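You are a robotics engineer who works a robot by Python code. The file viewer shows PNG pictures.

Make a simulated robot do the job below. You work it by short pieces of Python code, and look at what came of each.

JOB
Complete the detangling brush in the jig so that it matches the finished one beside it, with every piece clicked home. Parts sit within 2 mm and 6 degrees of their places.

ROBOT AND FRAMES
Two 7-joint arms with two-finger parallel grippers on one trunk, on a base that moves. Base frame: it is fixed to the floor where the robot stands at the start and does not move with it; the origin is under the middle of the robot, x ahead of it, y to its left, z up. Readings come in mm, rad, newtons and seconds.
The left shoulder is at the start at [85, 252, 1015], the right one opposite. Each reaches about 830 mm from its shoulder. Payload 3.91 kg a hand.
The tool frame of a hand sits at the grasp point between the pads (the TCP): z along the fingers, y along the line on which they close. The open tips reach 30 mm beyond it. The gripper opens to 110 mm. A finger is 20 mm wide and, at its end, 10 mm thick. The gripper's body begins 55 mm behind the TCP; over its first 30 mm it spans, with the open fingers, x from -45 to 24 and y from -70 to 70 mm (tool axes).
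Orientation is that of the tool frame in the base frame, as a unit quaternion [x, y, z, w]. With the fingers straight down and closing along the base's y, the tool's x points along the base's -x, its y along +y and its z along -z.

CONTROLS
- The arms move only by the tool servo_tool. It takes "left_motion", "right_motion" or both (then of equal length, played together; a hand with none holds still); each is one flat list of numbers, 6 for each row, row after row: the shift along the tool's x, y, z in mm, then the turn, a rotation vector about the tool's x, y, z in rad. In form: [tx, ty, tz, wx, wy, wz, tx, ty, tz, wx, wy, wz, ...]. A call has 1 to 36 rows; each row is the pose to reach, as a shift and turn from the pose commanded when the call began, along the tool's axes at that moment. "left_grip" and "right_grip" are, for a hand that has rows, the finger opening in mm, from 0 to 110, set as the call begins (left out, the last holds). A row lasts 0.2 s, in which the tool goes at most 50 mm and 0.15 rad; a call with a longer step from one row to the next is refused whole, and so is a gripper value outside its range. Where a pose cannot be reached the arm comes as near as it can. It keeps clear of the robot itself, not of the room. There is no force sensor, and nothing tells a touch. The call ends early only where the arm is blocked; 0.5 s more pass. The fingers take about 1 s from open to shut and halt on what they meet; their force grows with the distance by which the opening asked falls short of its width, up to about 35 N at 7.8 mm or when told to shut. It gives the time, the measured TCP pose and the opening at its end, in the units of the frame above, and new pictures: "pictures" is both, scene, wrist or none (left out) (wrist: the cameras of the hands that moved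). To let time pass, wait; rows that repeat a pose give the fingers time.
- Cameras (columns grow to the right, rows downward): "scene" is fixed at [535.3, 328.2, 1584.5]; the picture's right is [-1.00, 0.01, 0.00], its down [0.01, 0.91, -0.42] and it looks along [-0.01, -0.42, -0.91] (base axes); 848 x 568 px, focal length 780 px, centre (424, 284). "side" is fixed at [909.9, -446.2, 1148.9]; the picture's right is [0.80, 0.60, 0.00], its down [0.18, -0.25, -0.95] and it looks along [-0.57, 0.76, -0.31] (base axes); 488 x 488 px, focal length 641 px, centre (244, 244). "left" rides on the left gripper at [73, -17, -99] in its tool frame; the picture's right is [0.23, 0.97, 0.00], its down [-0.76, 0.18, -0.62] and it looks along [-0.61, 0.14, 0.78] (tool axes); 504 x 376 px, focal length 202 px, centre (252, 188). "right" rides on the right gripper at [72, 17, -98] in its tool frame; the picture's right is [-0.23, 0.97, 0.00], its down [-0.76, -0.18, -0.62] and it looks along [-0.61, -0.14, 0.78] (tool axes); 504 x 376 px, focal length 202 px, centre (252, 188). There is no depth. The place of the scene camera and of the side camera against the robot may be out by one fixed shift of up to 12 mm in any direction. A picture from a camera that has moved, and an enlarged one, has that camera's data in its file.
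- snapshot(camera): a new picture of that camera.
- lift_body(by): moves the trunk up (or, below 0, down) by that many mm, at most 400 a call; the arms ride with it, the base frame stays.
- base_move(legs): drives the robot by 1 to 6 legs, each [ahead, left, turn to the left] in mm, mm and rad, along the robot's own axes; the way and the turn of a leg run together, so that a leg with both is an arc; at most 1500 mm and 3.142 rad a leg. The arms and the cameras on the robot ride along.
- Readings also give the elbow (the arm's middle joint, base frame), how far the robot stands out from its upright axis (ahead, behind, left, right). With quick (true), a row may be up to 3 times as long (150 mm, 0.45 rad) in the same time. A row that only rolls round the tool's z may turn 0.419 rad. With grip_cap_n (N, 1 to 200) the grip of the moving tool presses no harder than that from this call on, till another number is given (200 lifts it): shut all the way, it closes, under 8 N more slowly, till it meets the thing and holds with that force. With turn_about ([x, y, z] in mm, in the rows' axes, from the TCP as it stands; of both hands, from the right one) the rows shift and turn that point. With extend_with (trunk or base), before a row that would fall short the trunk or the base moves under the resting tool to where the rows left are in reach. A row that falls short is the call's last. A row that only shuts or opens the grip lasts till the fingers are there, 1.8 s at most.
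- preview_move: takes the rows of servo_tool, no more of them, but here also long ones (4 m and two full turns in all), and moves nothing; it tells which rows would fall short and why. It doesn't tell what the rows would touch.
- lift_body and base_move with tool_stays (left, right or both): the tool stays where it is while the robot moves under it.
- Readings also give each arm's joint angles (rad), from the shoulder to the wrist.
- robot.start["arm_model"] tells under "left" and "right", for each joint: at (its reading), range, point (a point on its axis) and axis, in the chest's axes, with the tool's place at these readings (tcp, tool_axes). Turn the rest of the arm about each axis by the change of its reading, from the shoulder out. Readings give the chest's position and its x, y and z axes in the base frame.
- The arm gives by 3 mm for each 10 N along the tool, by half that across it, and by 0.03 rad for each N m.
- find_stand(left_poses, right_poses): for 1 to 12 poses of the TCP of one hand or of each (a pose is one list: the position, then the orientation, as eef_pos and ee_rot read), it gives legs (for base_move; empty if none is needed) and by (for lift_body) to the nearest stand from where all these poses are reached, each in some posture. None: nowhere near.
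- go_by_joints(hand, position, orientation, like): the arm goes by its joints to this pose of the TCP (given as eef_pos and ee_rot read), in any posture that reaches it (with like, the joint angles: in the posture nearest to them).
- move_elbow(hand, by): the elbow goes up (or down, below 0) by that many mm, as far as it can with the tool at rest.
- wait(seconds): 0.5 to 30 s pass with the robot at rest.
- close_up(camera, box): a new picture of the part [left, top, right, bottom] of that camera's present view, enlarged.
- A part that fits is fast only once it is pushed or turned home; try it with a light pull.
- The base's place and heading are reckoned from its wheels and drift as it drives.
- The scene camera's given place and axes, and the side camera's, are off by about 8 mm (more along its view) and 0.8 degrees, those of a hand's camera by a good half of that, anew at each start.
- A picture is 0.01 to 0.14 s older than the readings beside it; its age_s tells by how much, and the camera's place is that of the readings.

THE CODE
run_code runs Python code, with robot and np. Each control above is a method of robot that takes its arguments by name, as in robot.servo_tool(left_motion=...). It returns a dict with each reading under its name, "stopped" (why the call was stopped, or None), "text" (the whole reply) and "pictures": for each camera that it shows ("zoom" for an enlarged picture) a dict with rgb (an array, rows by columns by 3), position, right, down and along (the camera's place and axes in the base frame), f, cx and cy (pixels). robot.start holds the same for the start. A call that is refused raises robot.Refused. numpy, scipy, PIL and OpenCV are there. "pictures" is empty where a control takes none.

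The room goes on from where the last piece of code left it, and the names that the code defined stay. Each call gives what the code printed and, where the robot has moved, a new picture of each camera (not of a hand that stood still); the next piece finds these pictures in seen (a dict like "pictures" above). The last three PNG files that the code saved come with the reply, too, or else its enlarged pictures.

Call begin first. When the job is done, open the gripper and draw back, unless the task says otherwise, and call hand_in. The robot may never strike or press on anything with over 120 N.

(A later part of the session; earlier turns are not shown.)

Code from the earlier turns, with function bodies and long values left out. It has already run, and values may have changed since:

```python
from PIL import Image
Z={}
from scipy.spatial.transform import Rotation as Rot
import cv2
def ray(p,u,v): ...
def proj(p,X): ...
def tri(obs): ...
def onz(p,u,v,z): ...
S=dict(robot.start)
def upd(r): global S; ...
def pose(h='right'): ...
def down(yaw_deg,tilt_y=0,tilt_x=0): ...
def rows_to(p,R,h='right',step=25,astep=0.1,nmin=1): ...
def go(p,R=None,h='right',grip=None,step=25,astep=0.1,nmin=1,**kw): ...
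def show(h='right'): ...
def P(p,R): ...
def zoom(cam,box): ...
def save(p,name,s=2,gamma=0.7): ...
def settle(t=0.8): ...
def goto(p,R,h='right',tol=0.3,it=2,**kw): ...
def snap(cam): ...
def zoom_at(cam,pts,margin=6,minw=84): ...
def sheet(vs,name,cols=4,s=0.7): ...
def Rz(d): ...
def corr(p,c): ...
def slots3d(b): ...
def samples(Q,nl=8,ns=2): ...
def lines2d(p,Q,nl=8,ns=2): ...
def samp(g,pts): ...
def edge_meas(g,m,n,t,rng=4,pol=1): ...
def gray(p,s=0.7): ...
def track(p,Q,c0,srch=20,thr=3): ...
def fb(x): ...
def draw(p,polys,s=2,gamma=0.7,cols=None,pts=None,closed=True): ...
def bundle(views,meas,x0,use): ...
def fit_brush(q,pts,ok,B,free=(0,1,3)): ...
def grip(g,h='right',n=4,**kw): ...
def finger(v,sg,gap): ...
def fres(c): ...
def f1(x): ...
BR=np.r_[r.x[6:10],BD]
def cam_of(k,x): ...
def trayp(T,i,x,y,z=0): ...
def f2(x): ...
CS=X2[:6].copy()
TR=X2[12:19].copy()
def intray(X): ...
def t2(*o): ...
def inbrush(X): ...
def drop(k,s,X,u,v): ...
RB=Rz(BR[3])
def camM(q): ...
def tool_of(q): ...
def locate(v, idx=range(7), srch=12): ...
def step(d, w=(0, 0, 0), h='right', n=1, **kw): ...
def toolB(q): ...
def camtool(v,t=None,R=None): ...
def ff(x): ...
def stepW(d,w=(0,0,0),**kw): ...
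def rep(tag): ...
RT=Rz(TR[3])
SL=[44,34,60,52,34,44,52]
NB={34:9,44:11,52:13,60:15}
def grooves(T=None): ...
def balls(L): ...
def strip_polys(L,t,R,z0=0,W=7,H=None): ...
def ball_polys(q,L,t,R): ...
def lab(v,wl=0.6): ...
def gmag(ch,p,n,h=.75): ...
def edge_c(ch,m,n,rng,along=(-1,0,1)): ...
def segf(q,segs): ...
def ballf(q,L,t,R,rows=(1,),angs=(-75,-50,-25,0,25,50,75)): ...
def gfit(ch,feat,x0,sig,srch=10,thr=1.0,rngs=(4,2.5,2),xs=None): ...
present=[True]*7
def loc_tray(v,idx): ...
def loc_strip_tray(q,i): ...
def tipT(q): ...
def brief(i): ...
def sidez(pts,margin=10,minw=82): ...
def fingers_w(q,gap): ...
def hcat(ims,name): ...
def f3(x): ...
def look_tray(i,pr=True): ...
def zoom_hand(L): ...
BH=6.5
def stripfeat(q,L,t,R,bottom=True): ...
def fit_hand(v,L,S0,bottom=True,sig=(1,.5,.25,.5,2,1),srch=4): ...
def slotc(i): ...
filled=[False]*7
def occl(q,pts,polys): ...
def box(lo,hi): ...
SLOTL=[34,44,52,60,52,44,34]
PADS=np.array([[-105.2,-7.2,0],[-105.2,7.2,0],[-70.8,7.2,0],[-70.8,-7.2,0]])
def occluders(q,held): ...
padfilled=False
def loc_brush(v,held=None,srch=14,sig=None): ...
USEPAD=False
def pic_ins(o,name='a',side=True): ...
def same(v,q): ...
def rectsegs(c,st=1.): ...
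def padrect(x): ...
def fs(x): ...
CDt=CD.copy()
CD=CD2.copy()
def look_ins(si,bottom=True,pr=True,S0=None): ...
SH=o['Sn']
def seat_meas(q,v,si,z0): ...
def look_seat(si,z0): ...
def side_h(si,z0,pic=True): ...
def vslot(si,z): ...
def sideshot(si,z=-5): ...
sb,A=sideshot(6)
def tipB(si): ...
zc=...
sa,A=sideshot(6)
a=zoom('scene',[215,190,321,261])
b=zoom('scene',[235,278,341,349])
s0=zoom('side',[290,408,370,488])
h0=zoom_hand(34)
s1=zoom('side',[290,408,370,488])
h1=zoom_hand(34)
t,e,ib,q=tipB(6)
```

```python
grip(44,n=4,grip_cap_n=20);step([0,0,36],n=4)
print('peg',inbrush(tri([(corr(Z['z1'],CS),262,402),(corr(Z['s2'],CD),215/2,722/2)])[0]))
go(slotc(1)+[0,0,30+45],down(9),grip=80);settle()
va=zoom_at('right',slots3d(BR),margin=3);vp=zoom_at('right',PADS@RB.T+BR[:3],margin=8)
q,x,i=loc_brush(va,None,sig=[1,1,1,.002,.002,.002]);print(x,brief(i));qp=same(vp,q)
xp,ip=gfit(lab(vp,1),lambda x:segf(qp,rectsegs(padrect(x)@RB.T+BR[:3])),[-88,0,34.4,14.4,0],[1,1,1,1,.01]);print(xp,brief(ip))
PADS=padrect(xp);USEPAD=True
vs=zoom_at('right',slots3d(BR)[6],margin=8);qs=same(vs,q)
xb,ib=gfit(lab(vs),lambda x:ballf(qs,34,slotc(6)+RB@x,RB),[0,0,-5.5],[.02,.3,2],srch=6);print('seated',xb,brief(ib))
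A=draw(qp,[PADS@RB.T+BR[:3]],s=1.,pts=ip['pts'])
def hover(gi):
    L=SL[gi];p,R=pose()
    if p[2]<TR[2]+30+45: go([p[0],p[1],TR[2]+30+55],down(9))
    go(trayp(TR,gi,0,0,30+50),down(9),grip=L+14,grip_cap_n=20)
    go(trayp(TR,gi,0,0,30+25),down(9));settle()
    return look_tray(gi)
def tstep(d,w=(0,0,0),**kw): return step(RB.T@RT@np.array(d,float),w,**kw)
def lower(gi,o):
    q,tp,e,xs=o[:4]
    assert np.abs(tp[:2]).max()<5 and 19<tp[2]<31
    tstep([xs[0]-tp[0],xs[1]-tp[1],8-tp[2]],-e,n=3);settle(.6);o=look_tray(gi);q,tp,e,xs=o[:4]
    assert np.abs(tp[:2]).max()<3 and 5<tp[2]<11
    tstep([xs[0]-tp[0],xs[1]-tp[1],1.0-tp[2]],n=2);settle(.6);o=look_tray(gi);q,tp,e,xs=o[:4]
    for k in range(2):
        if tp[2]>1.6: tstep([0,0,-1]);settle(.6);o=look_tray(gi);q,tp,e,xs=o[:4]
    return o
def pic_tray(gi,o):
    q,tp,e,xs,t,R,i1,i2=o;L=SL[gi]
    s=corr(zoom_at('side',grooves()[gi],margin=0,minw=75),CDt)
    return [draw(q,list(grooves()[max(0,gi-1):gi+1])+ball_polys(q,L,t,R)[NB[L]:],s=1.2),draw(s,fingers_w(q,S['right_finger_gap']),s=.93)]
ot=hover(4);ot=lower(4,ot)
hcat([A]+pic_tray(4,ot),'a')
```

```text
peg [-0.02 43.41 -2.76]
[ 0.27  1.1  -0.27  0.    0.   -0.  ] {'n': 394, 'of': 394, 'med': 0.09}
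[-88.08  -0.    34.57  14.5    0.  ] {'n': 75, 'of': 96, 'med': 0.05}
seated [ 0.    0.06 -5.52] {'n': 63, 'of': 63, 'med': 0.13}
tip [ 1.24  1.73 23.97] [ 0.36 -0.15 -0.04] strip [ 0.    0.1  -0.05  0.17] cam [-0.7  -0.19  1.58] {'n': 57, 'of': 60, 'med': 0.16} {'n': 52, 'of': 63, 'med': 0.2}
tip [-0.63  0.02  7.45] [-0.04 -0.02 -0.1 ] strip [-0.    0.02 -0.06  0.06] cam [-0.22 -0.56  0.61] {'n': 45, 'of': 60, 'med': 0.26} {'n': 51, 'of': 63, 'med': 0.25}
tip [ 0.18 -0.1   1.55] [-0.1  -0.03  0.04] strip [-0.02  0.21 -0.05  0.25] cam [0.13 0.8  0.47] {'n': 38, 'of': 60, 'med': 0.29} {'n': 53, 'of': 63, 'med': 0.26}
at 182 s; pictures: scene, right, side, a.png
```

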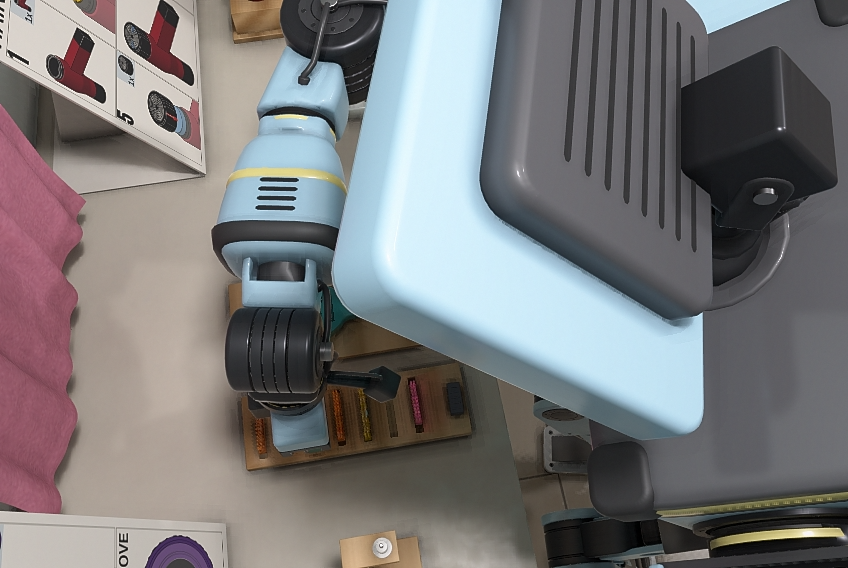

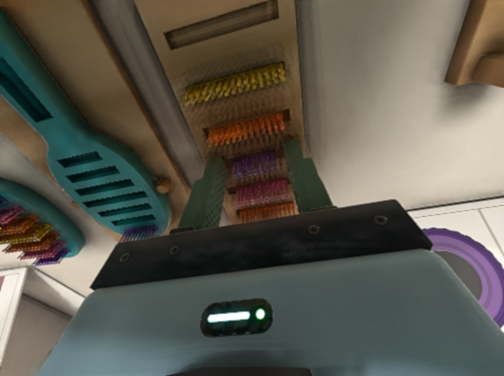

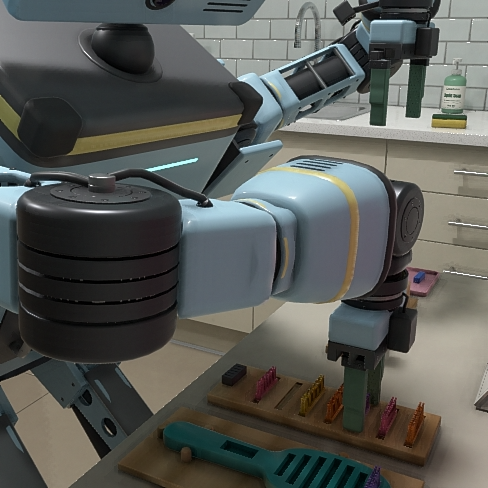

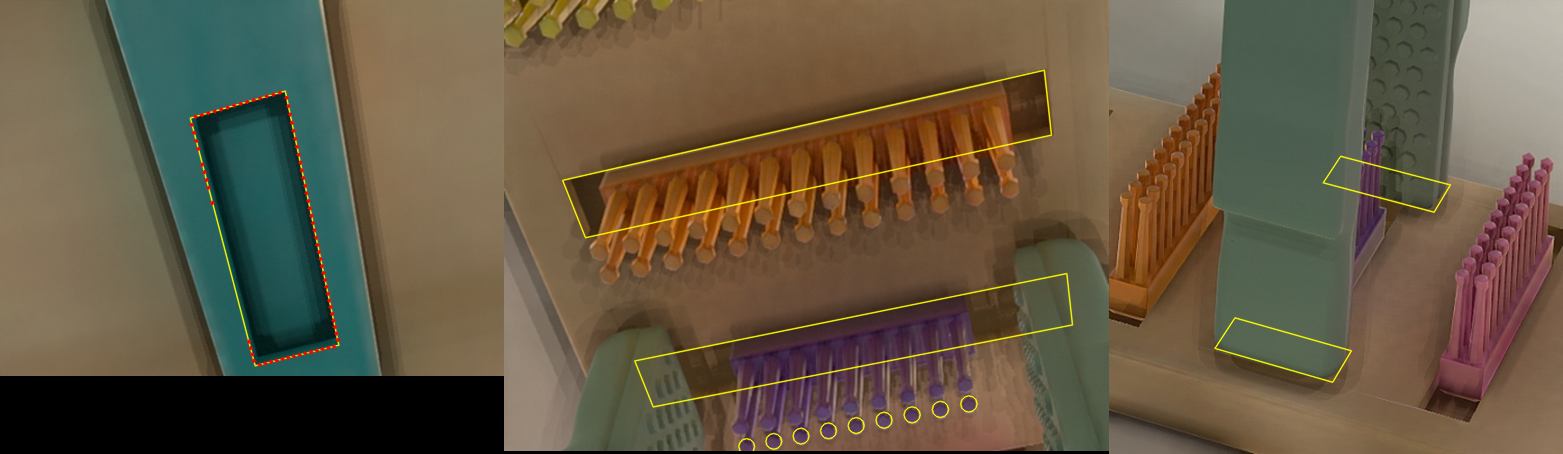

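```python
SEAT={6:slotc(6)+[0,0,-5.5]};ZB=0.1
def stripfeat(q,L,t,R,bottom=True):
    l=L/2-2.5;P_=lambda x,y,z:t+R@[x,y,z];segs=[(P_(-3.5,-l,BH),P_(-3.5,l,BH),24)]
    if bottom: segs.append((P_(-3.5,-l,ZB),P_(-3.5,l,ZB),24))
    m,n=segf(q,segs);m2,n2=ballf(q,L,t,R)
    return np.vstack([m,m2]),np.vstack([n,n2])
def grasp(gi,o):
    global SH
    q,tp,e,xs,t,R=o[:6];L=SL[gi];pt,Rt=tool_of(q)
    SH=(Rt.T@(t-pt)*[1,0,1],Rt.T@R)
    grip(0,n=7,grip_cap_n=20);settle(.5);print('gap',S['right_finger_gap'],'strip in tool',SH[0])
    assert L-3.5<S['right_finger_gap']<L+.5
    step([0,0,6],n=3);step([0,0,44],n=4);present[gi]=False
def carry(si):
    global SH
    go(slotc(si)+[0,0,33+38],down(9));settle()
    o=look_ins(si);return o
def approach(si,o,z=3):
    global SH
    SH=o['Sn']
    step([-o['rel'][0],-o['rel'][1],24-o['rel'][2]],n=2);settle(.6);o=look_ins(si)
    step([-o['rel'][0],-o['rel'][1],9-o['rel'][2]],-o['ang']*[1,1,1],n=3);settle(.6);o=look_ins(si)
    step([-o['rel'][0],-o['rel'][1],z-o['rel'][2]],n=2);settle(.6);o=look_ins(si)
    return o
grasp(4,ot);o=carry(0)
v=zoom_hand(34)
for ZB in(0.1,.5,.9):
    a,x,i=fit_hand(v,34,SH);print(ZB,x,i['med'],np.median(i['e'][:24]),np.median(i['e'][24:48]))
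a,x,i=fit_hand(v,34,SH,bottom=False);print('nobottom',x,i['med'])
ZB=0.1
save(v,'a',s=2)
```

```text
gap 33.2 strip in tool [ 0.2  0.  34.1]
strip rel [ 1.88 -0.12 36.04] ang [ 0.22 -0.74  0.21] | inhand [ 0.23  0.02  0.05  0.19 -0.71  0.12] 0.35 | cam [0.9  0.39 1.31] 130 0.13
0.1 [ 0.47 -0.14 -0.01 -0.29 -1.26 -0.43] 0.48 1.1505747081830853 -0.4470320547555093
0.5 [ 0.26 -0.13 -0.02 -0.24 -0.64 -0.34] 0.36 0.29179478987116797 -0.37576283700572155
0.9 [ 0.21 -0.21 -0.23 -0.35 -0.04 -0.37] 0.27 -0.23339834345262306 0.15881628333370465
nobottom [ 0.22 -0.1  -0.11 -0.08 -0.33 -0.12] 0.25
at 189 s; pictures: scene, right, side, a.png
```

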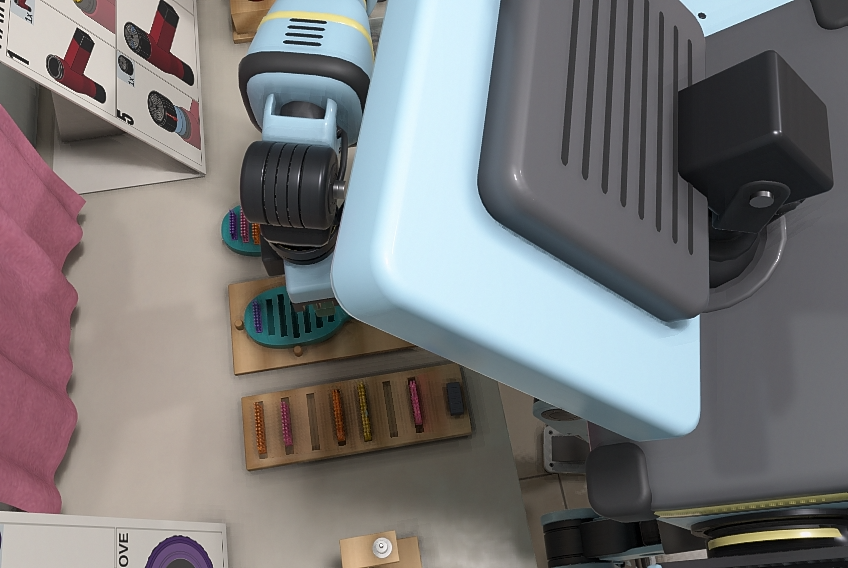

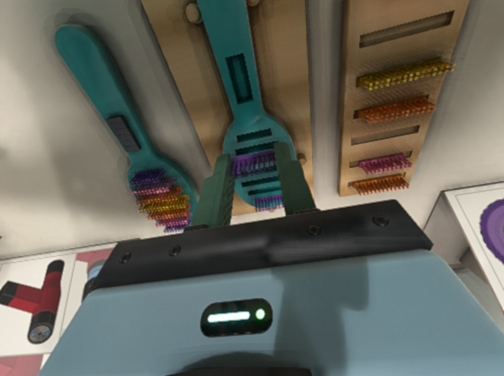

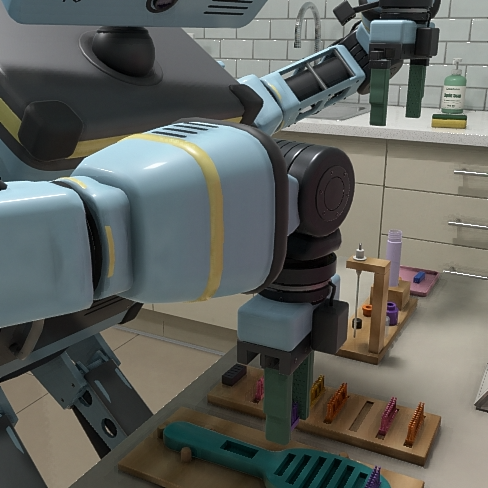

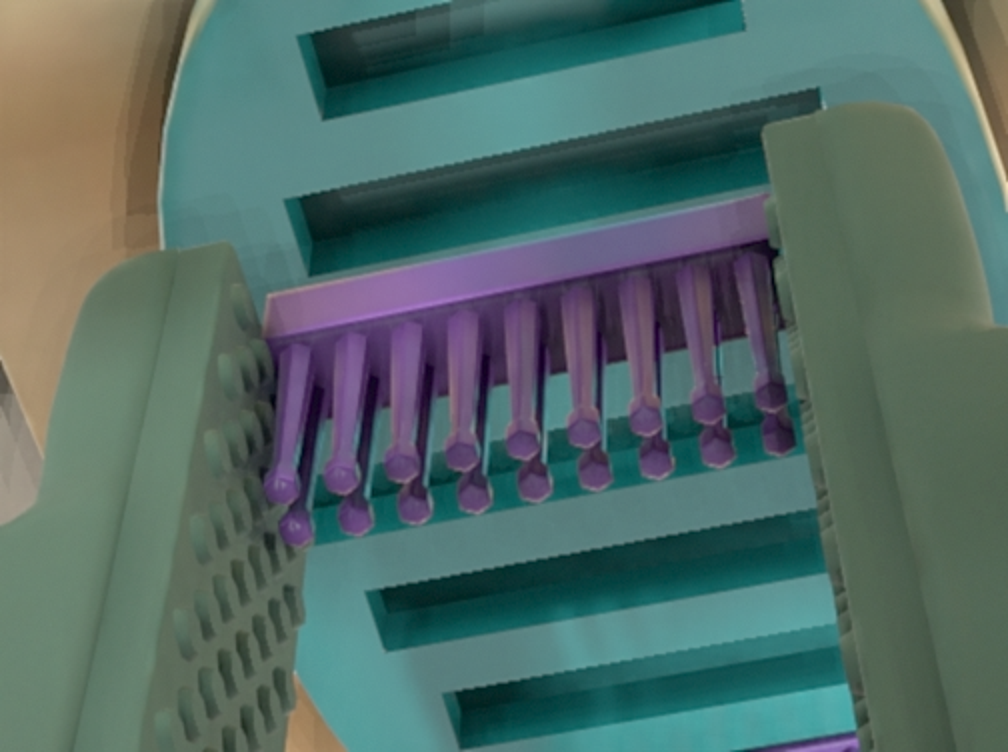

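```python
ZB=0.8
def insert(si,o):
    global SH
    SH=o['Sn'];prot=SH[0][2]-30
    for k in range(4):
        if np.abs(o['rel'][:2]).max()<0.6: break
        step([-o['rel'][0]*.9,-o['rel'][1]*.9,0]);settle(.6);o=look_ins(si)
    zc=o['rel'][2]
    for k in range(12):
        if o['rel'][2]<-(prot-1.3): return o,True
        if zc<o['rel'][2]-2.2: print('held up');return o,o['rel'][2]<-2
        c=-o['rel'][:2]*np.where(np.abs(o['rel'][:2])>.55,.8,.25) if o['rel'][2]>-1 else np.zeros(2)
        step([c[0],c[1],-1]);zc-=1;settle(.5);o=look_ins(si,bottom=o['rel'][2]>1.2)
    return o,False
o=look_ins(0);o=approach(0,o);o,ok=insert(0,o);print(ok)
pic_ins(o)
```

```text
strip rel [ 1.91 -0.35 35.76] ang [-0.36 -0.21 -0.31] | inhand [ 0.25 -0.21 -0.23 -0.38 -0.18 -0.4 ] 0.24 | cam [0.9  0.39 1.31] 130 0.13
strip rel [-0.19 -0.09 24.02] ang [-0.76 -0.28 -0.51] | inhand [ 0.04 -0.18 -0.09 -0.5  -0.12 -0.31] 0.23 | cam [0.56 0.32 0.04] 104 0.11
strip rel [-0.75  0.37  8.76] ang [0.09 0.66 0.16] | inhand [-0.1  -0.09 -0.16 -0.21  0.47 -0.06] 0.33 | cam [1.18 0.63 1.19] 106 0.13
strip rel [ 0.95 -0.21  2.68] ang [0.1  0.74 0.14] | inhand [-0.09 -0.07 -0.18 -0.15  0.48 -0.05] 0.31 | cam [ 0.38 -0.62  0.59] 106 0.14
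strip rel [ 0.   -0.05  2.52] ang [-0.14  0.72  0.12] | inhand [ 0.06 -0.09 -0.05 -0.24 -0.08 -0.15] 0.3 | cam [0.89 0.12 0.67] 106 0.17
strip rel [ 0.1  -0.04  1.37] ang [-0.1   0.46  0.2 ] | inhand [ 0.12 -0.08 -0.06 -0.21 -0.22 -0.1 ] 0.31 | cam [ 2.04 -1.18  0.56] 109 0.19
strip rel [ 0.12 -0.08  0.35] ang [0.02 0.23 0.17] | inhand [ 0.17 -0.05 -0.03 -0.09 -0.44 -0.03] 0.24 | cam [ 1.51 -0.51  0.01] 109 0.21
strip rel [ 0.14 -0.08 -0.66] ang [0.21 0.15 0.15] | inhand [ 0.23  0.03 -0.01  0.13 -0.52  0.04] 0.2 | cam [-0.01  0.27  0.28] 109 0.19
strip rel [ 0.13 -0.08 -0.61] ang [0.2  0.13 0.16] | inhand [ 0.22  0.03  0.01  0.12 -0.55  0.05] 0.21 | cam [0.   0.27 0.32] 110 0.2
strip rel [ 0.04 -0.87 -2.02] ang [0.09 0.66 0.27] | inhand [0.1  0.03 0.07 0.1  0.01 0.02] 0.25 | cam [ 1.95 -0.08 -0.32] 105 0.2
strip rel [ 0.08 -1.03 -3.02] ang [-0.    0.54 -0.37] | inhand [ 0.18 -0.02  0.09 -0.12 -0.19 -0.47] 0.22 | cam [0.85 0.13 1.79] 103 0.16
strip rel [ 0.19 -0.07 -3.71] ang [-0.1   0.33 -0.39] | inhand [ 0.27 -0.05  0.03 -0.17 -0.35 -0.56] 0.26 | cam [-0.53  0.1   0.49] 108 0.2
True
at 201 s; pictures: scene, right, side, a.png
```

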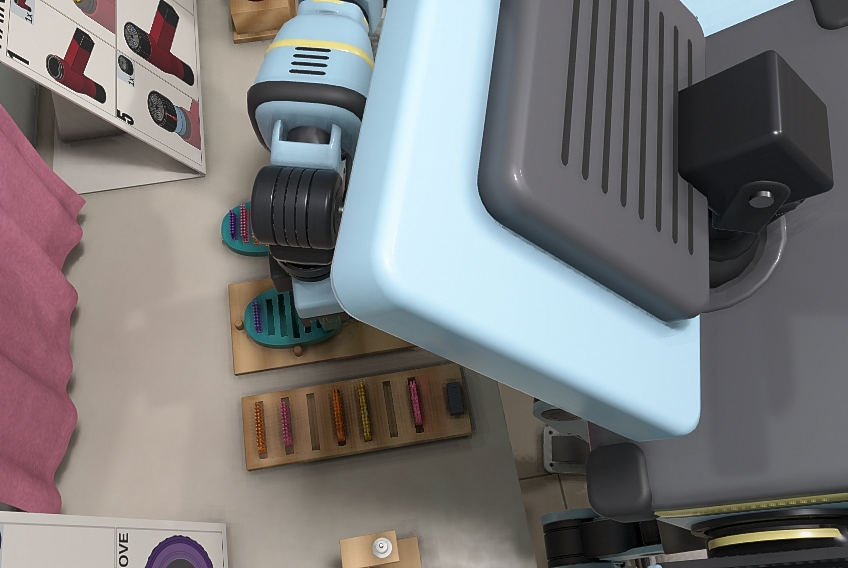

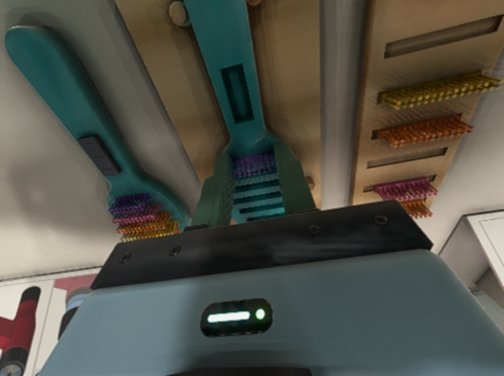

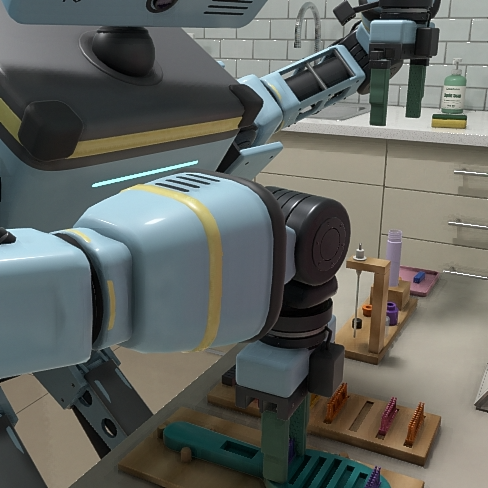

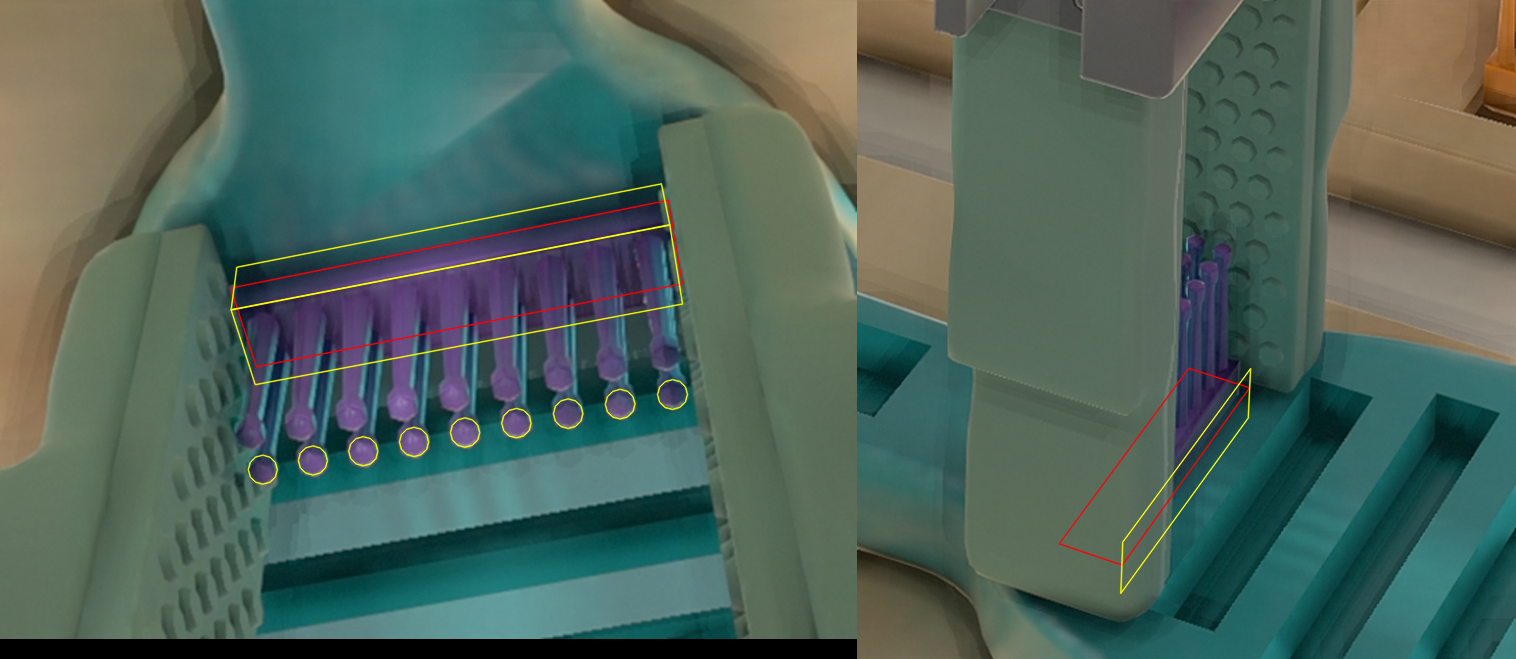

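```python
def tipB(si):
    pts=[slots3d(BR)[max(0,si-4):si+3].reshape(-1,3)]
    if si<4 and USEPAD and not padfilled: pts.append(PADS@RB.T+BR[:3])
    vb=zoom_at('right',np.vstack(pts),margin=4);q,xb,ib=loc_brush(vb)
    t,e=toolB(q);t=t-[(si-3)*13.5,0,0];return t,e,ib,q
def press(si,over=8.5):
    t,e,ib,q=tipB(si);assert np.abs(t[:2]).max()<4 and 21<t[2]<45,t
    step([-t[0],-t[1],21-t[2]],-e,n=2);settle(.5);t,e,ib,q=tipB(si)
    if np.abs(t[:2]).max()>.65: step([-t[0],-t[1],0]);settle(.5);t,e,ib,q=tipB(si)
    print('before press',t,e,ib['n'],ib['med']);assert 18.5<t[2]<24
    d=t[2]-17.1+over;step([0,0,-d],n=8);settle(.6);t,e,ib,q=tipB(si);print('pressed',t,e,ib['med'])
    step([0,0,over+11],n=4);settle(.4)
def pull(si):
    L=SLOTL[si];grip(L+9,n=4);settle(.3);t,e,ib,q=tipB(si);assert np.abs(t[:2]).max()<3 and 20<t[2]<40,t
    step([-t[0],-t[1],6-t[2]],n=4);settle(.5)
    grip(0,n=9,grip_cap_n=4);settle(.8);t0,e,ib,q=tipB(si);print('gap',S['right_finger_gap'],t0,ib['med'])
    s0=zoom('side',[250,388,350,488]);h0=zoom_hand(L)
    step([0,0,3],n=3);settle(.6);t1,e,ib,q=tipB(si);print('pulled: tip over brush',t1,ib['med'])
    s1=zoom('side',[250,388,350,488]);h1=zoom_hand(L)
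    step([0,0,-3],n=3);settle(.5);grip(L+9,n=4,grip_cap_n=20);step([0,0,40],n=4)
    a=cv2.cvtColor(s0['rgb'],cv2.COLOR_RGB2GRAY);b=cv2.cvtColor(s1['rgb'],cv2.COLOR_RGB2GRAY)
    ov=(255*(np.stack([a,b,b],-1)/255.)**.6).astype(np.uint8)
    return [ov[112:],draw(h0,[],s=1),draw(h1,[],s=1)]
def finish(si):
    L=SLOTL[si];grip(L+9,n=4);step([0,0,30],n=4);filled[si]=True
    grip(0,n=6,grip_cap_n=30);settle(.5);press(si);SEAT[si]=slotc(si)+[0,0,-5.5]
    return pull(si)
hcat(finish(0),'a')
```

```text
before press [ 0.09 -0.97 20.23] [0.26 0.36 0.08] 111 0.15
pressed [ 0.04 -1.06 17.63] [-0.16 -0.05  0.1 ] 0.14
Traceback (most recent call last):
  File "code38", line 29, in <module>
    hcat(finish(0),'a')
         ~~~~~~^^^
  File "code38", line 27, in finish
    grip(0,n=6,grip_cap_n=30);settle(.5);press(si);SEAT[si]=slotc(si)+[0,0,-5.5]
                                         ~~~~~^^^^
  File "code38", line 13, in press
    step([0,0,over+11],n=4);settle(.4)
                            ~~~~~~^^^^
  File "code10", line 5, in settle
    def settle(t=0.8): return upd(robot.wait(seconds=t))
                                  ~~~~~~~~~~^^^^^^^^^^^
Refused: 0.4 is not a number from 0.5 to 30
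at 212 s; pictures: scene, right, side, 715_zoom.png, 719_zoom.png, 723_zoom.png
```

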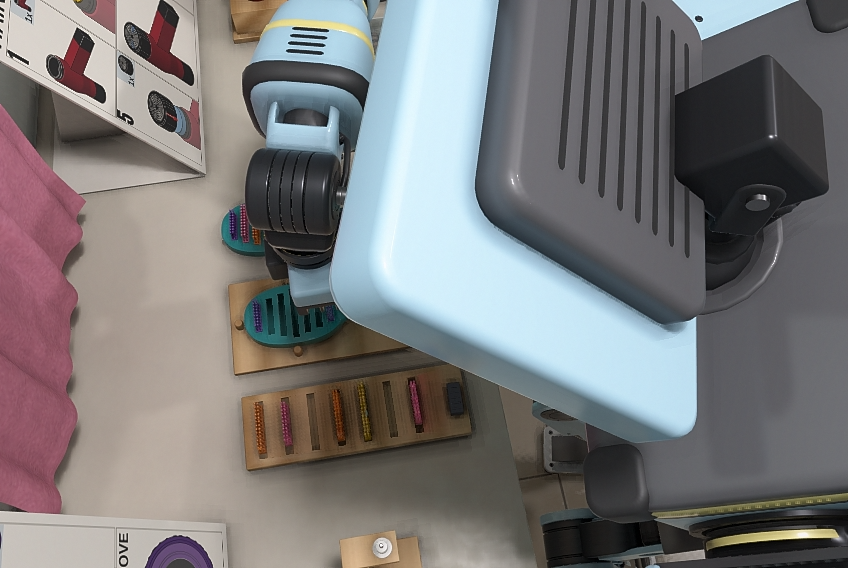

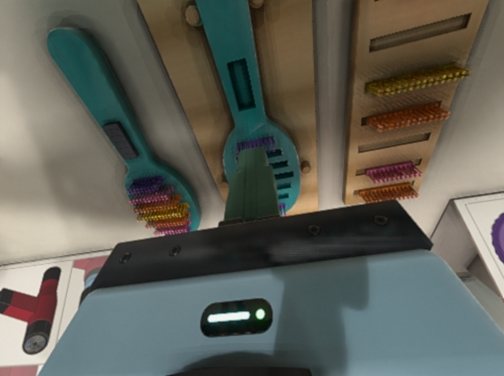

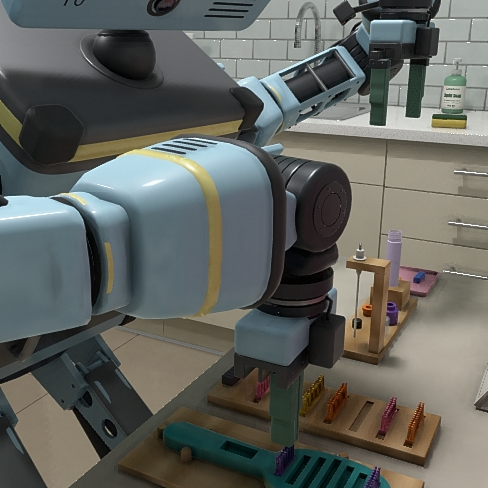

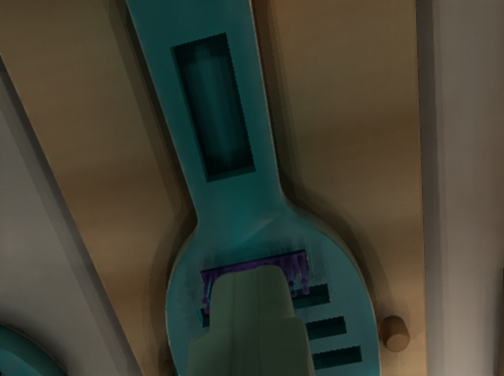

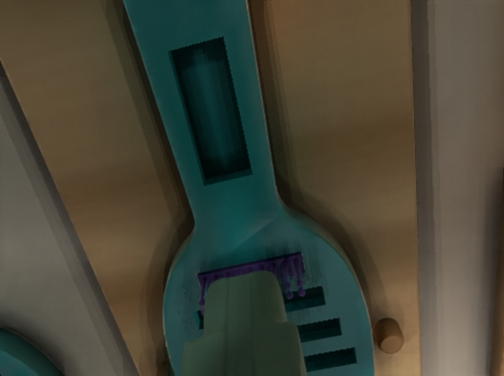

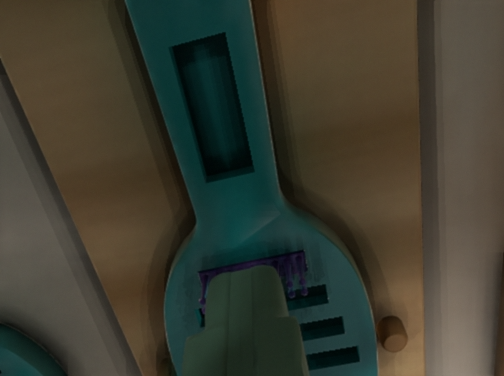

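```python
def settle(t=0.8): return upd(robot.wait(seconds=max(t,.5)))
SEAT[0]=slotc(0)+[0,0,-5.5]
hcat(pull(0),'a')
```

```text
gap 31.8 [ 0.61 -0.08  6.59] 0.23
pulled: tip over brush [ 0.57 -0.03  6.47] 0.21
at 224 s; pictures: scene, right, side, a.png
```

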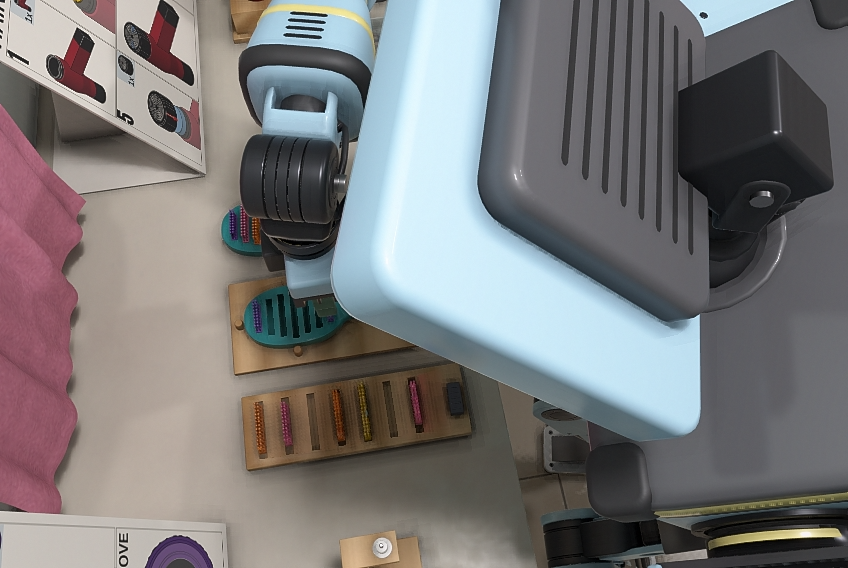

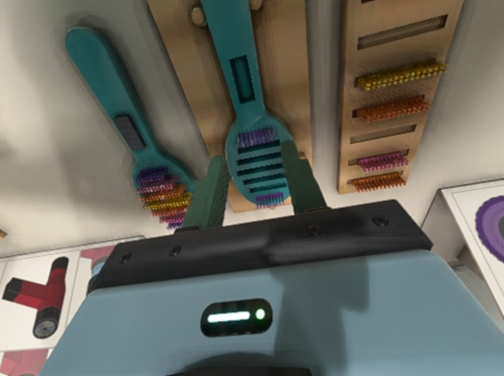

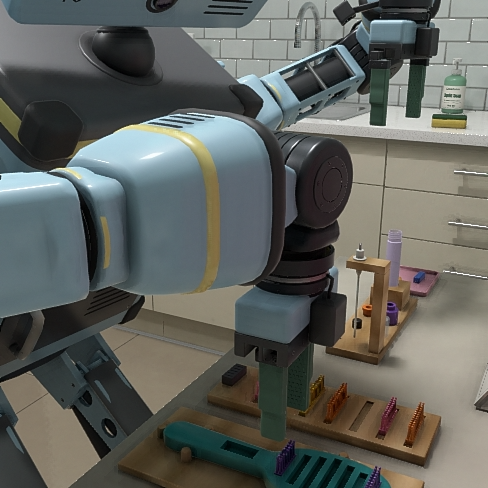

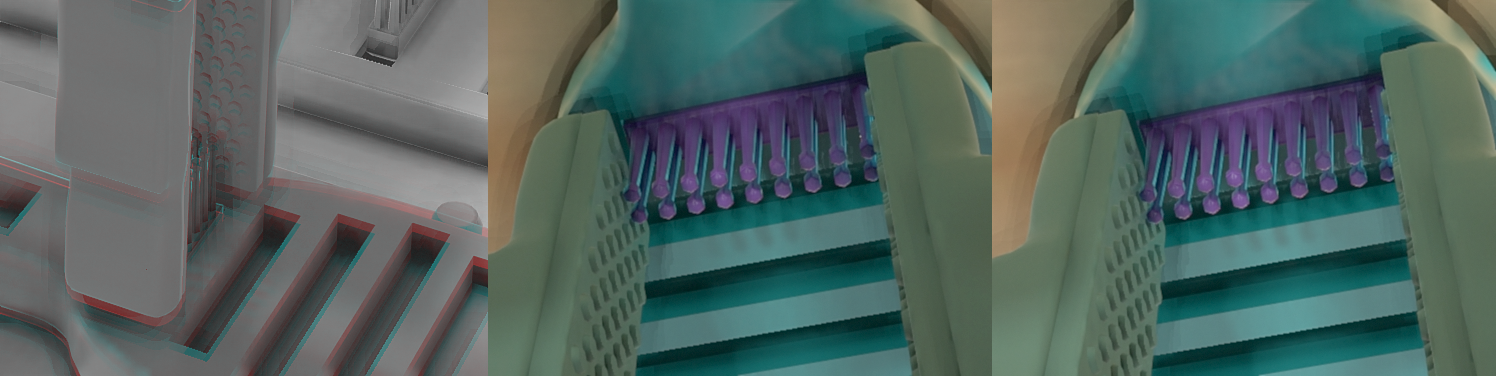

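```python
ot=hover(5);ot=lower(5,ot);ims=pic_tray(5,ot);hcat(ims,'b')
assert ot[1][2]<2.3
grasp(5,ot);o=carry(5);o=approach(5,o);o,ok=insert(5,o);print(ok)
pic_ins(o)
```

```text
tip [-0.5  -1.2  23.11] [ 0.26 -0.13  0.04] strip [ 0.04 -0.   -0.06  0.23] cam [-0.78  0.31  0.42] {'n': 122, 'of': 124, 'med': 0.26} {'n': 51, 'of': 77, 'med': 0.19}
tip [ 0.35 -0.26  8.23] [-0.24  0.05  0.1 ] strip [ 0.04  0.03 -0.07  0.27] cam [ 0.13  0.28 -0.78] {'n': 118, 'of': 124, 'med': 0.27} {'n': 48, 'of': 77, 'med': 0.17}
tip [-0.18 -0.09  2.17] [-0.09  0.01 -0.02] strip [ 0.03 -0.06 -0.05  0.15] cam [-1.05  0.36  0.26] {'n': 117, 'of': 124, 'med': 0.3} {'n': 46, 'of': 77, 'med': 0.23}
tip [-0.05  0.94  1.13] [-0.15  0.05  0.02] strip [ 0.01 -0.06 -0.09  0.18] cam [-0.5  -0.49  0.25] {'n': 116, 'of': 124, 'med': 0.29} {'n': 53, 'of': 77, 'med': 0.23}
gap 42.9 strip in tool [-0.06 -0.   33.72]
strip rel [ 1.65  1.84 35.63] ang [-0.16  0.02  0.1 ] | inhand [ 0.12 -0.08 -0.37 -0.11  0.09 -0.14] 0.3 | cam [-0.28  0.52  1.17] 377 0.12
strip rel [ 0.08 -0.31 24.34] ang [-0.3   0.26  0.03] | inhand [ 0.03 -0.09 -0.16 -0.16  0.3  -0.09] 0.37 | cam [ 1.1  -0.45  1.05] 372 0.12
strip rel [0.14 0.26 8.86] ang [0.43 0.78 0.23] | inhand [-0.05  0.   -0.16  0.15  0.96  0.1 ] 0.31 | cam [-0.27 -0.19  0.54] 339 0.13
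strip rel [0.02 0.24 3.22] ang [0.43 0.4  0.11] | inhand [-0.06 -0.02 -0.11  0.13  1.   -0.  ] 0.23 | cam [-0.65  0.42 -0.  ] 336 0.15
strip rel [0.06 0.19 2.22] ang [0.36 0.4  0.11] | inhand [-0.   -0.01  0.   -0.03 -0.01  0.01] 0.21 | cam [ 1.02 -0.09  0.8 ] 308 0.16
strip rel [0.96 0.07 1.22] ang [0.36 0.38 0.08] | inhand [-0.04 -0.01  0.06 -0.06  0.01 -0.03] 0.22 | cam [ 1.37  0.05 -0.5 ] 311 0.16
strip rel [-0.07  0.23  0.3 ] ang [0.28 0.3  0.04] | inhand [-0.08  0.    0.15 -0.05 -0.06 -0.06] 0.18 | cam [1.42 2.23 0.85] 304 0.16
strip rel [ 0.01  0.31 -0.72] ang [0.51 0.05 0.18] | inhand [ 0.01  0.09  0.17  0.16 -0.37  0.07] 0.21 | cam [ 0.56 -0.1  -0.9 ] 309 0.16
strip rel [-0.83 -0.39 -2.76] ang [0.42 2.01 0.06] | inhand [-0.67  0.03  0.15 -0.03  1.65 -0.17] 0.18 | cam [0.89 0.45 0.72] 299 0.17
strip rel [-0.81 -0.41 -2.78] ang [0.36 2.01 0.07] | inhand [-0.65  0.01  0.11 -0.08  1.65 -0.16] 0.18 | cam [0.79 0.46 0.75] 299 0.17
strip rel [-0.85 -0.42 -3.45] ang [0.25 2.02 0.  ] | inhand [-0.67 -0.    0.18 -0.08  1.62 -0.2 ] 0.2 | cam [0.1  0.33 1.51] 299 0.18
True
at 249 s; pictures: scene, right, side, b.png, a.png
```

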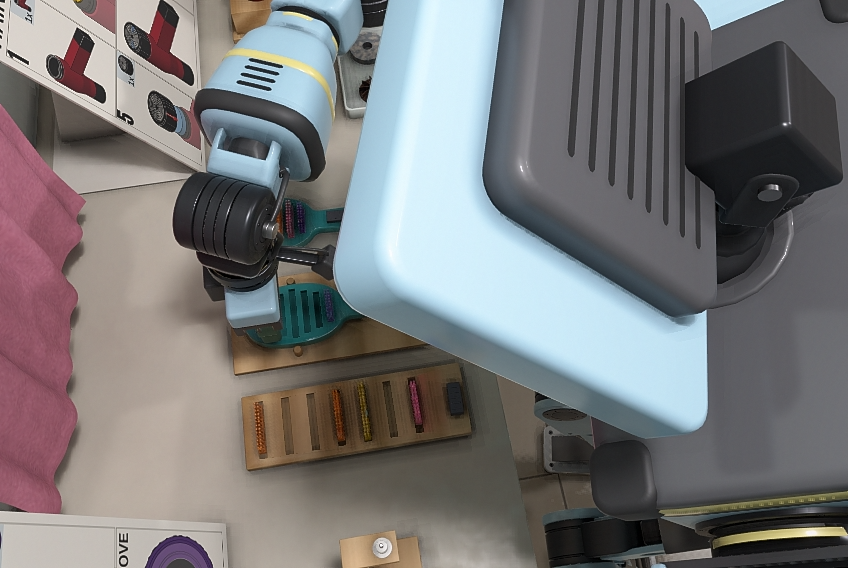

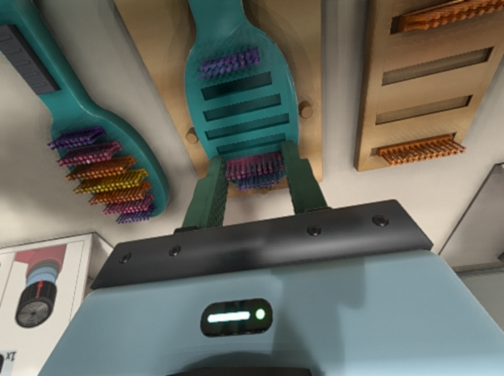

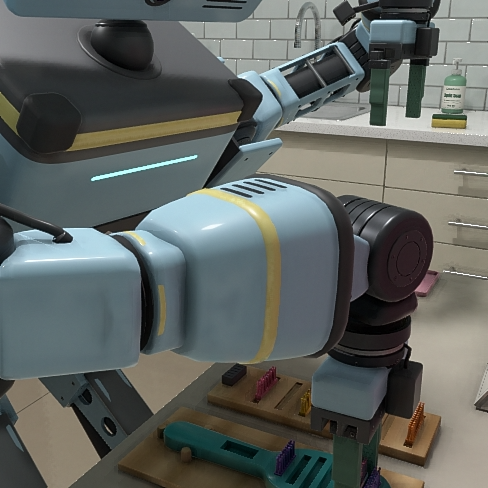

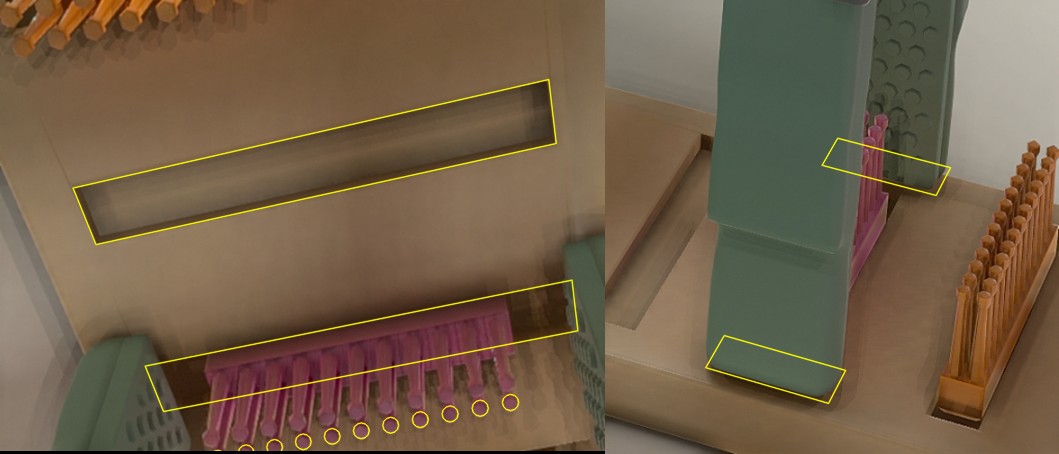

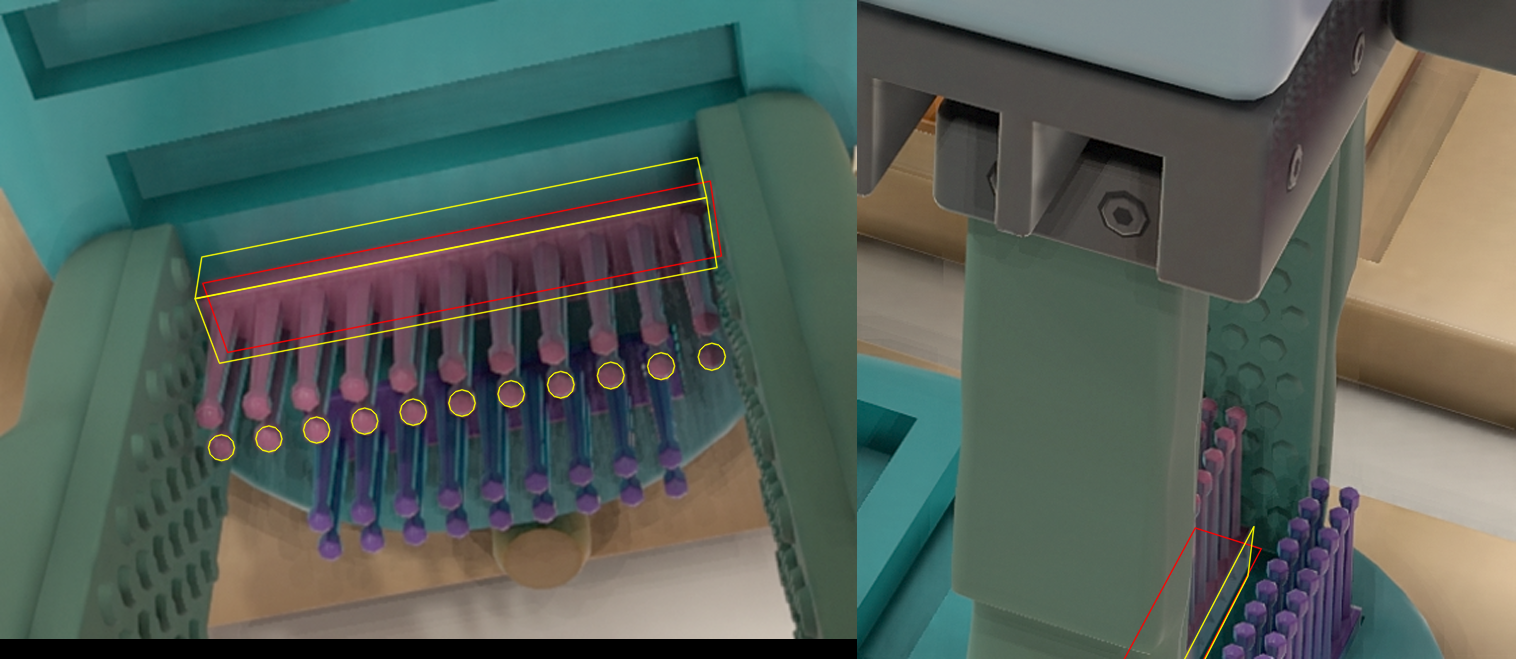

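```python
hcat(finish(5),'a')
```

```text
before press [-0.63 -0.18 19.95] [ 0.31 -0.15  0.36] 315 0.19
pressed [ 0.17 -0.18 17.37] [ 0.02 -0.09 -0.03] 0.17
gap 41.8 [0.25 0.02 6.36] 0.17
pulled: tip over brush [0.25 0.01 6.41] 0.2
at 273 s; pictures: scene, right, side, a.png
```

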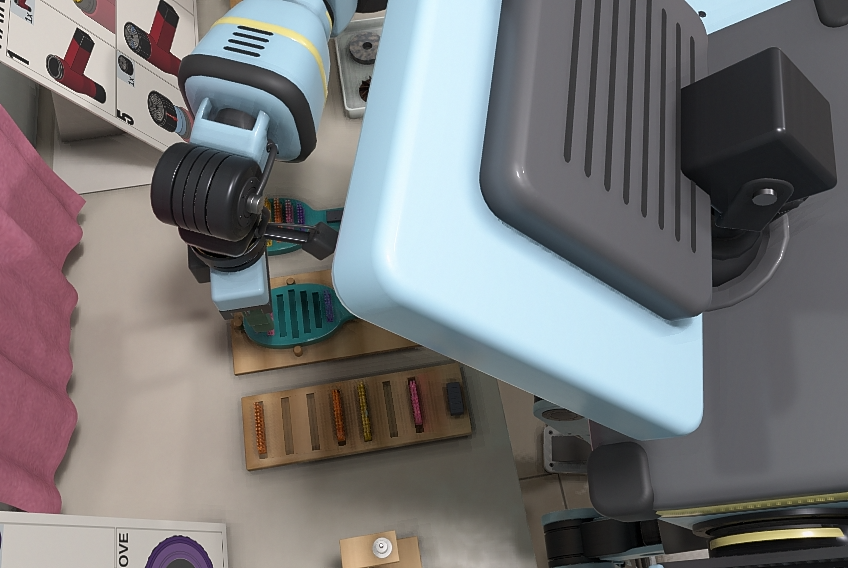

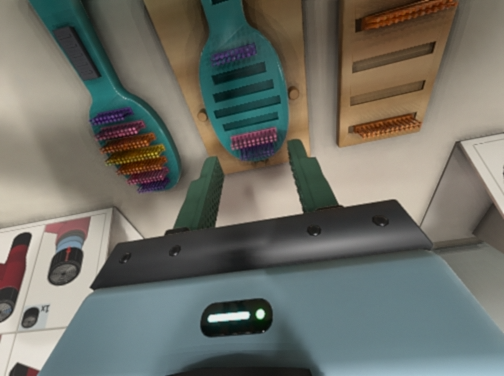

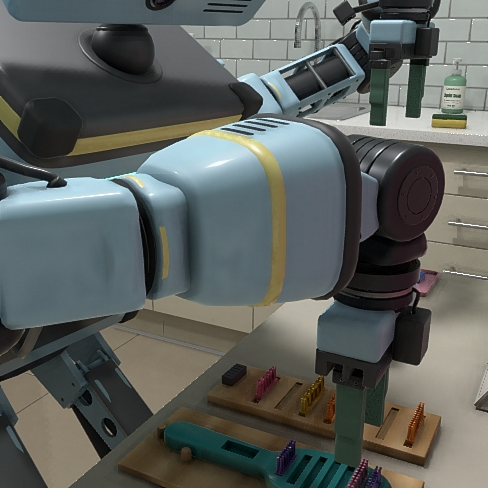

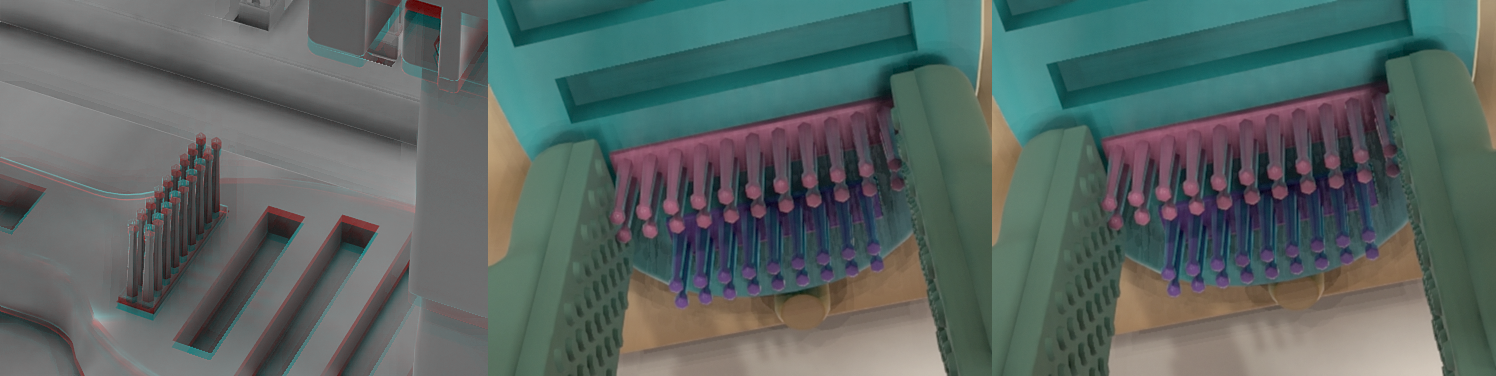

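```python
def hover(gi):
    L=SL[gi];p,R=pose()
    if p[2]<TR[2]+30+45: go([p[0],p[1],TR[2]+30+55],down(9))
    go(trayp(TR,gi,0,0,30+50),down(9),grip=74,grip_cap_n=20)
    go(trayp(TR,gi,0,0,30+25),down(9));settle()
    return look_tray(gi)
def look_tray(i,pr=True):
    v=zoom_at('right',np.vstack([grooves()[i],grooves()[max(i-1,0)],grooves()[i]+[0,0,20]]),margin=5)
    q,x,i1=loc_tray(v,[j for j in(i-1,i) if j>=0]);xs,(t,R),i2=loc_strip_tray(q,i)
    tp,e=tipT(q);tp=tp-[(i-3)*TR[4],0,0]
    if pr: print('tip',tp,e,'strip',xs[[0,1,2,5]],'cam',x,i1['n'],i1['med'],i2['n'],i2['med'])
    return q,tp,e,xs,t,R,i1,i2
def grasp(gi,o):
    global SH
    q,tp,e,xs,t,R=o[:6];L=SL[gi];pt,Rt=tool_of(q)
    SH=(Rt.T@(t-pt)*[1,0,1],Rt.T@R)
    grip(L+6,n=4);grip(0,n=6,grip_cap_n=20);settle(.5);print('gap',S['right_finger_gap'],'strip in tool',SH[0])
    assert L-3.5<S['right_finger_gap']<L+.5
    step([0,0,6],n=3);step([0,0,44],n=4);present[gi]=False
def look_ins(si,bottom=True,pr=True,S0=None):
    L=SLOTL[si];p,R=pose()
    v=zoom_hand(L);Sn,xh,ih=fit_hand(v,L,SH if S0 is None else S0,bottom)
    pts=[slots3d(BR)[max(0,si-4):si+3].reshape(-1,3)]
    if si<5 and USEPAD: pts.append(PADS@RB.T+BR[:3])
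    vb=zoom_at('right',np.vstack(pts),margin=4)
    q,xb,ib=loc_brush(vb,(L,Sn))
    pt,Rt=tool_of(q);t=pt+Rt@Sn[0];Rs=Rt@Sn[1]
    rel=RB.T@(t-slotc(si));ang=np.degrees(Rot.from_matrix(RB.T@Rs).as_rotvec())
    if pr: print('rel',rel,'ang',ang.round(1),'| inhand',xh[:3].round(1),ih['med'],'|',ib['n'],ib['med'])
    return dict(rel=rel,ang=ang,q=q,qz=same(v,q),t=t,R=Rs,Sn=Sn,ih=ih,ib=ib,L=L,si=si)
def approach(si,o,z=3):
    global SH
    SH=o['Sn'];assert np.abs(o['rel'][:2]).max()<5 and 30<o['rel'][2]<42
    step([-o['rel'][0],-o['rel'][1],25-o['rel'][2]],n=2);settle(.6);o=look_ins(si)
    assert np.abs(o['rel'][:2]).max()<1.8
    step([-o['rel'][0]*.7,-o['rel'][1]*.7,9-o['rel'][2]],-o['ang']*[1,.5,1],n=3);settle(.6);o=look_ins(si)
    assert np.abs(o['rel'][:2]).max()<2.2 and 6<o['rel'][2]<12
    step([-o['rel'][0]*.7,-o['rel'][1]*.7,z-o['rel'][2]],n=2);settle(.6);o=look_ins(si)
    return o
ot=hover(0);ot=lower(0,ot);hcat(pic_tray(0,ot),'b')
assert ot[1][2]<2.3
grasp(0,ot);o=carry(1);o=approach(1,o);o,ok=insert(1,o);print(ok)
pic_ins(o)
```

```text
tip [ 1.47  2.06 22.56] [ 0.09 -0.2   0.26] strip [ 0.09  0.02 -0.12  0.06] cam [-0.16  0.96  0.84] 32 0.05 77 0.17
tip [ 0.28 -0.56  8.8 ] [ 0.1  -0.28  0.26] strip [ 0.04  0.03 -0.11  0.06] cam [-1.29  0.02 -0.43] 32 0.07 77 0.16
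tip [0.27 0.41 0.89] [ 0.13 -0.36  0.34] strip [-0.04  0.09 -0.05  0.13] cam [-0.74 -1.11  0.36] 32 0.19 77 0.17
gap 42.9 strip in tool [ 0.34 -0.   33.44]
rel [-0.7  -0.52 36.95] ang [-0.4  0.6 -0.6] | inhand [ 0.2 -0.1 -0.1] 0.36 | 159 0.22
rel [ 0.49 -0.65 24.6 ] ang [-0.9  0.4 -0.7] | inhand [ 0.1 -0.1 -0.2] 0.22 | 128 0.24
rel [0.71 1.49 8.91] ang [0.6 0.8 0.1] | inhand [-0.1  0.   0.1] 0.22 | 144 0.3
rel [ 0.51 -0.76  3.63] ang [ 0.4  0.3 -0.1] | inhand [ 0.1 -0.1 -0.1] 0.18 | 105 0.18
rel [-0.3   0.45  3.63] ang [ 0.2  0.3 -0.2] | inhand [ 0.  -0.1 -0. ] 0.17 | 106 0.16
rel [-0.21 -0.18  2.13] ang [ 0.2  0.3 -0.2] | inhand [ 0.1 -0.1 -0.1] 0.18 | 107 0.16
rel [-0.21 -1.01  1.08] ang [ 0.3  0.1 -0.1] | inhand [ 0.1 -0.   0. ] 0.17 | 123 0.22
rel [-1.06  1.18  0.2 ] ang [ 0.4  0.3 -0. ] | inhand [0.  0.  0.1] 0.14 | 132 0.22
rel [-0.16 -1.    0.09] ang [ 0.3  0.1 -0. ] | inhand [ 0.1 -0.   0. ] 0.17 | 121 0.21
rel [-0.14  0.75 -0.62] ang [0.4 0.2 0. ] | inhand [0.  0.  0.1] 0.19 | 131 0.21
rel [-0.19  0.46 -1.78] ang [ 0.5  0.4 -0.1] | inhand [-0.   0.   0.1] 0.16 | 128 0.23
rel [-0.29  0.49 -2.64] ang [ 0.4  0.5 -0.1] | inhand [-0.   0.1  0.1] 0.17 | 132 0.19
True
at 301 s; pictures: scene, right, side, b.png, a.png
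```

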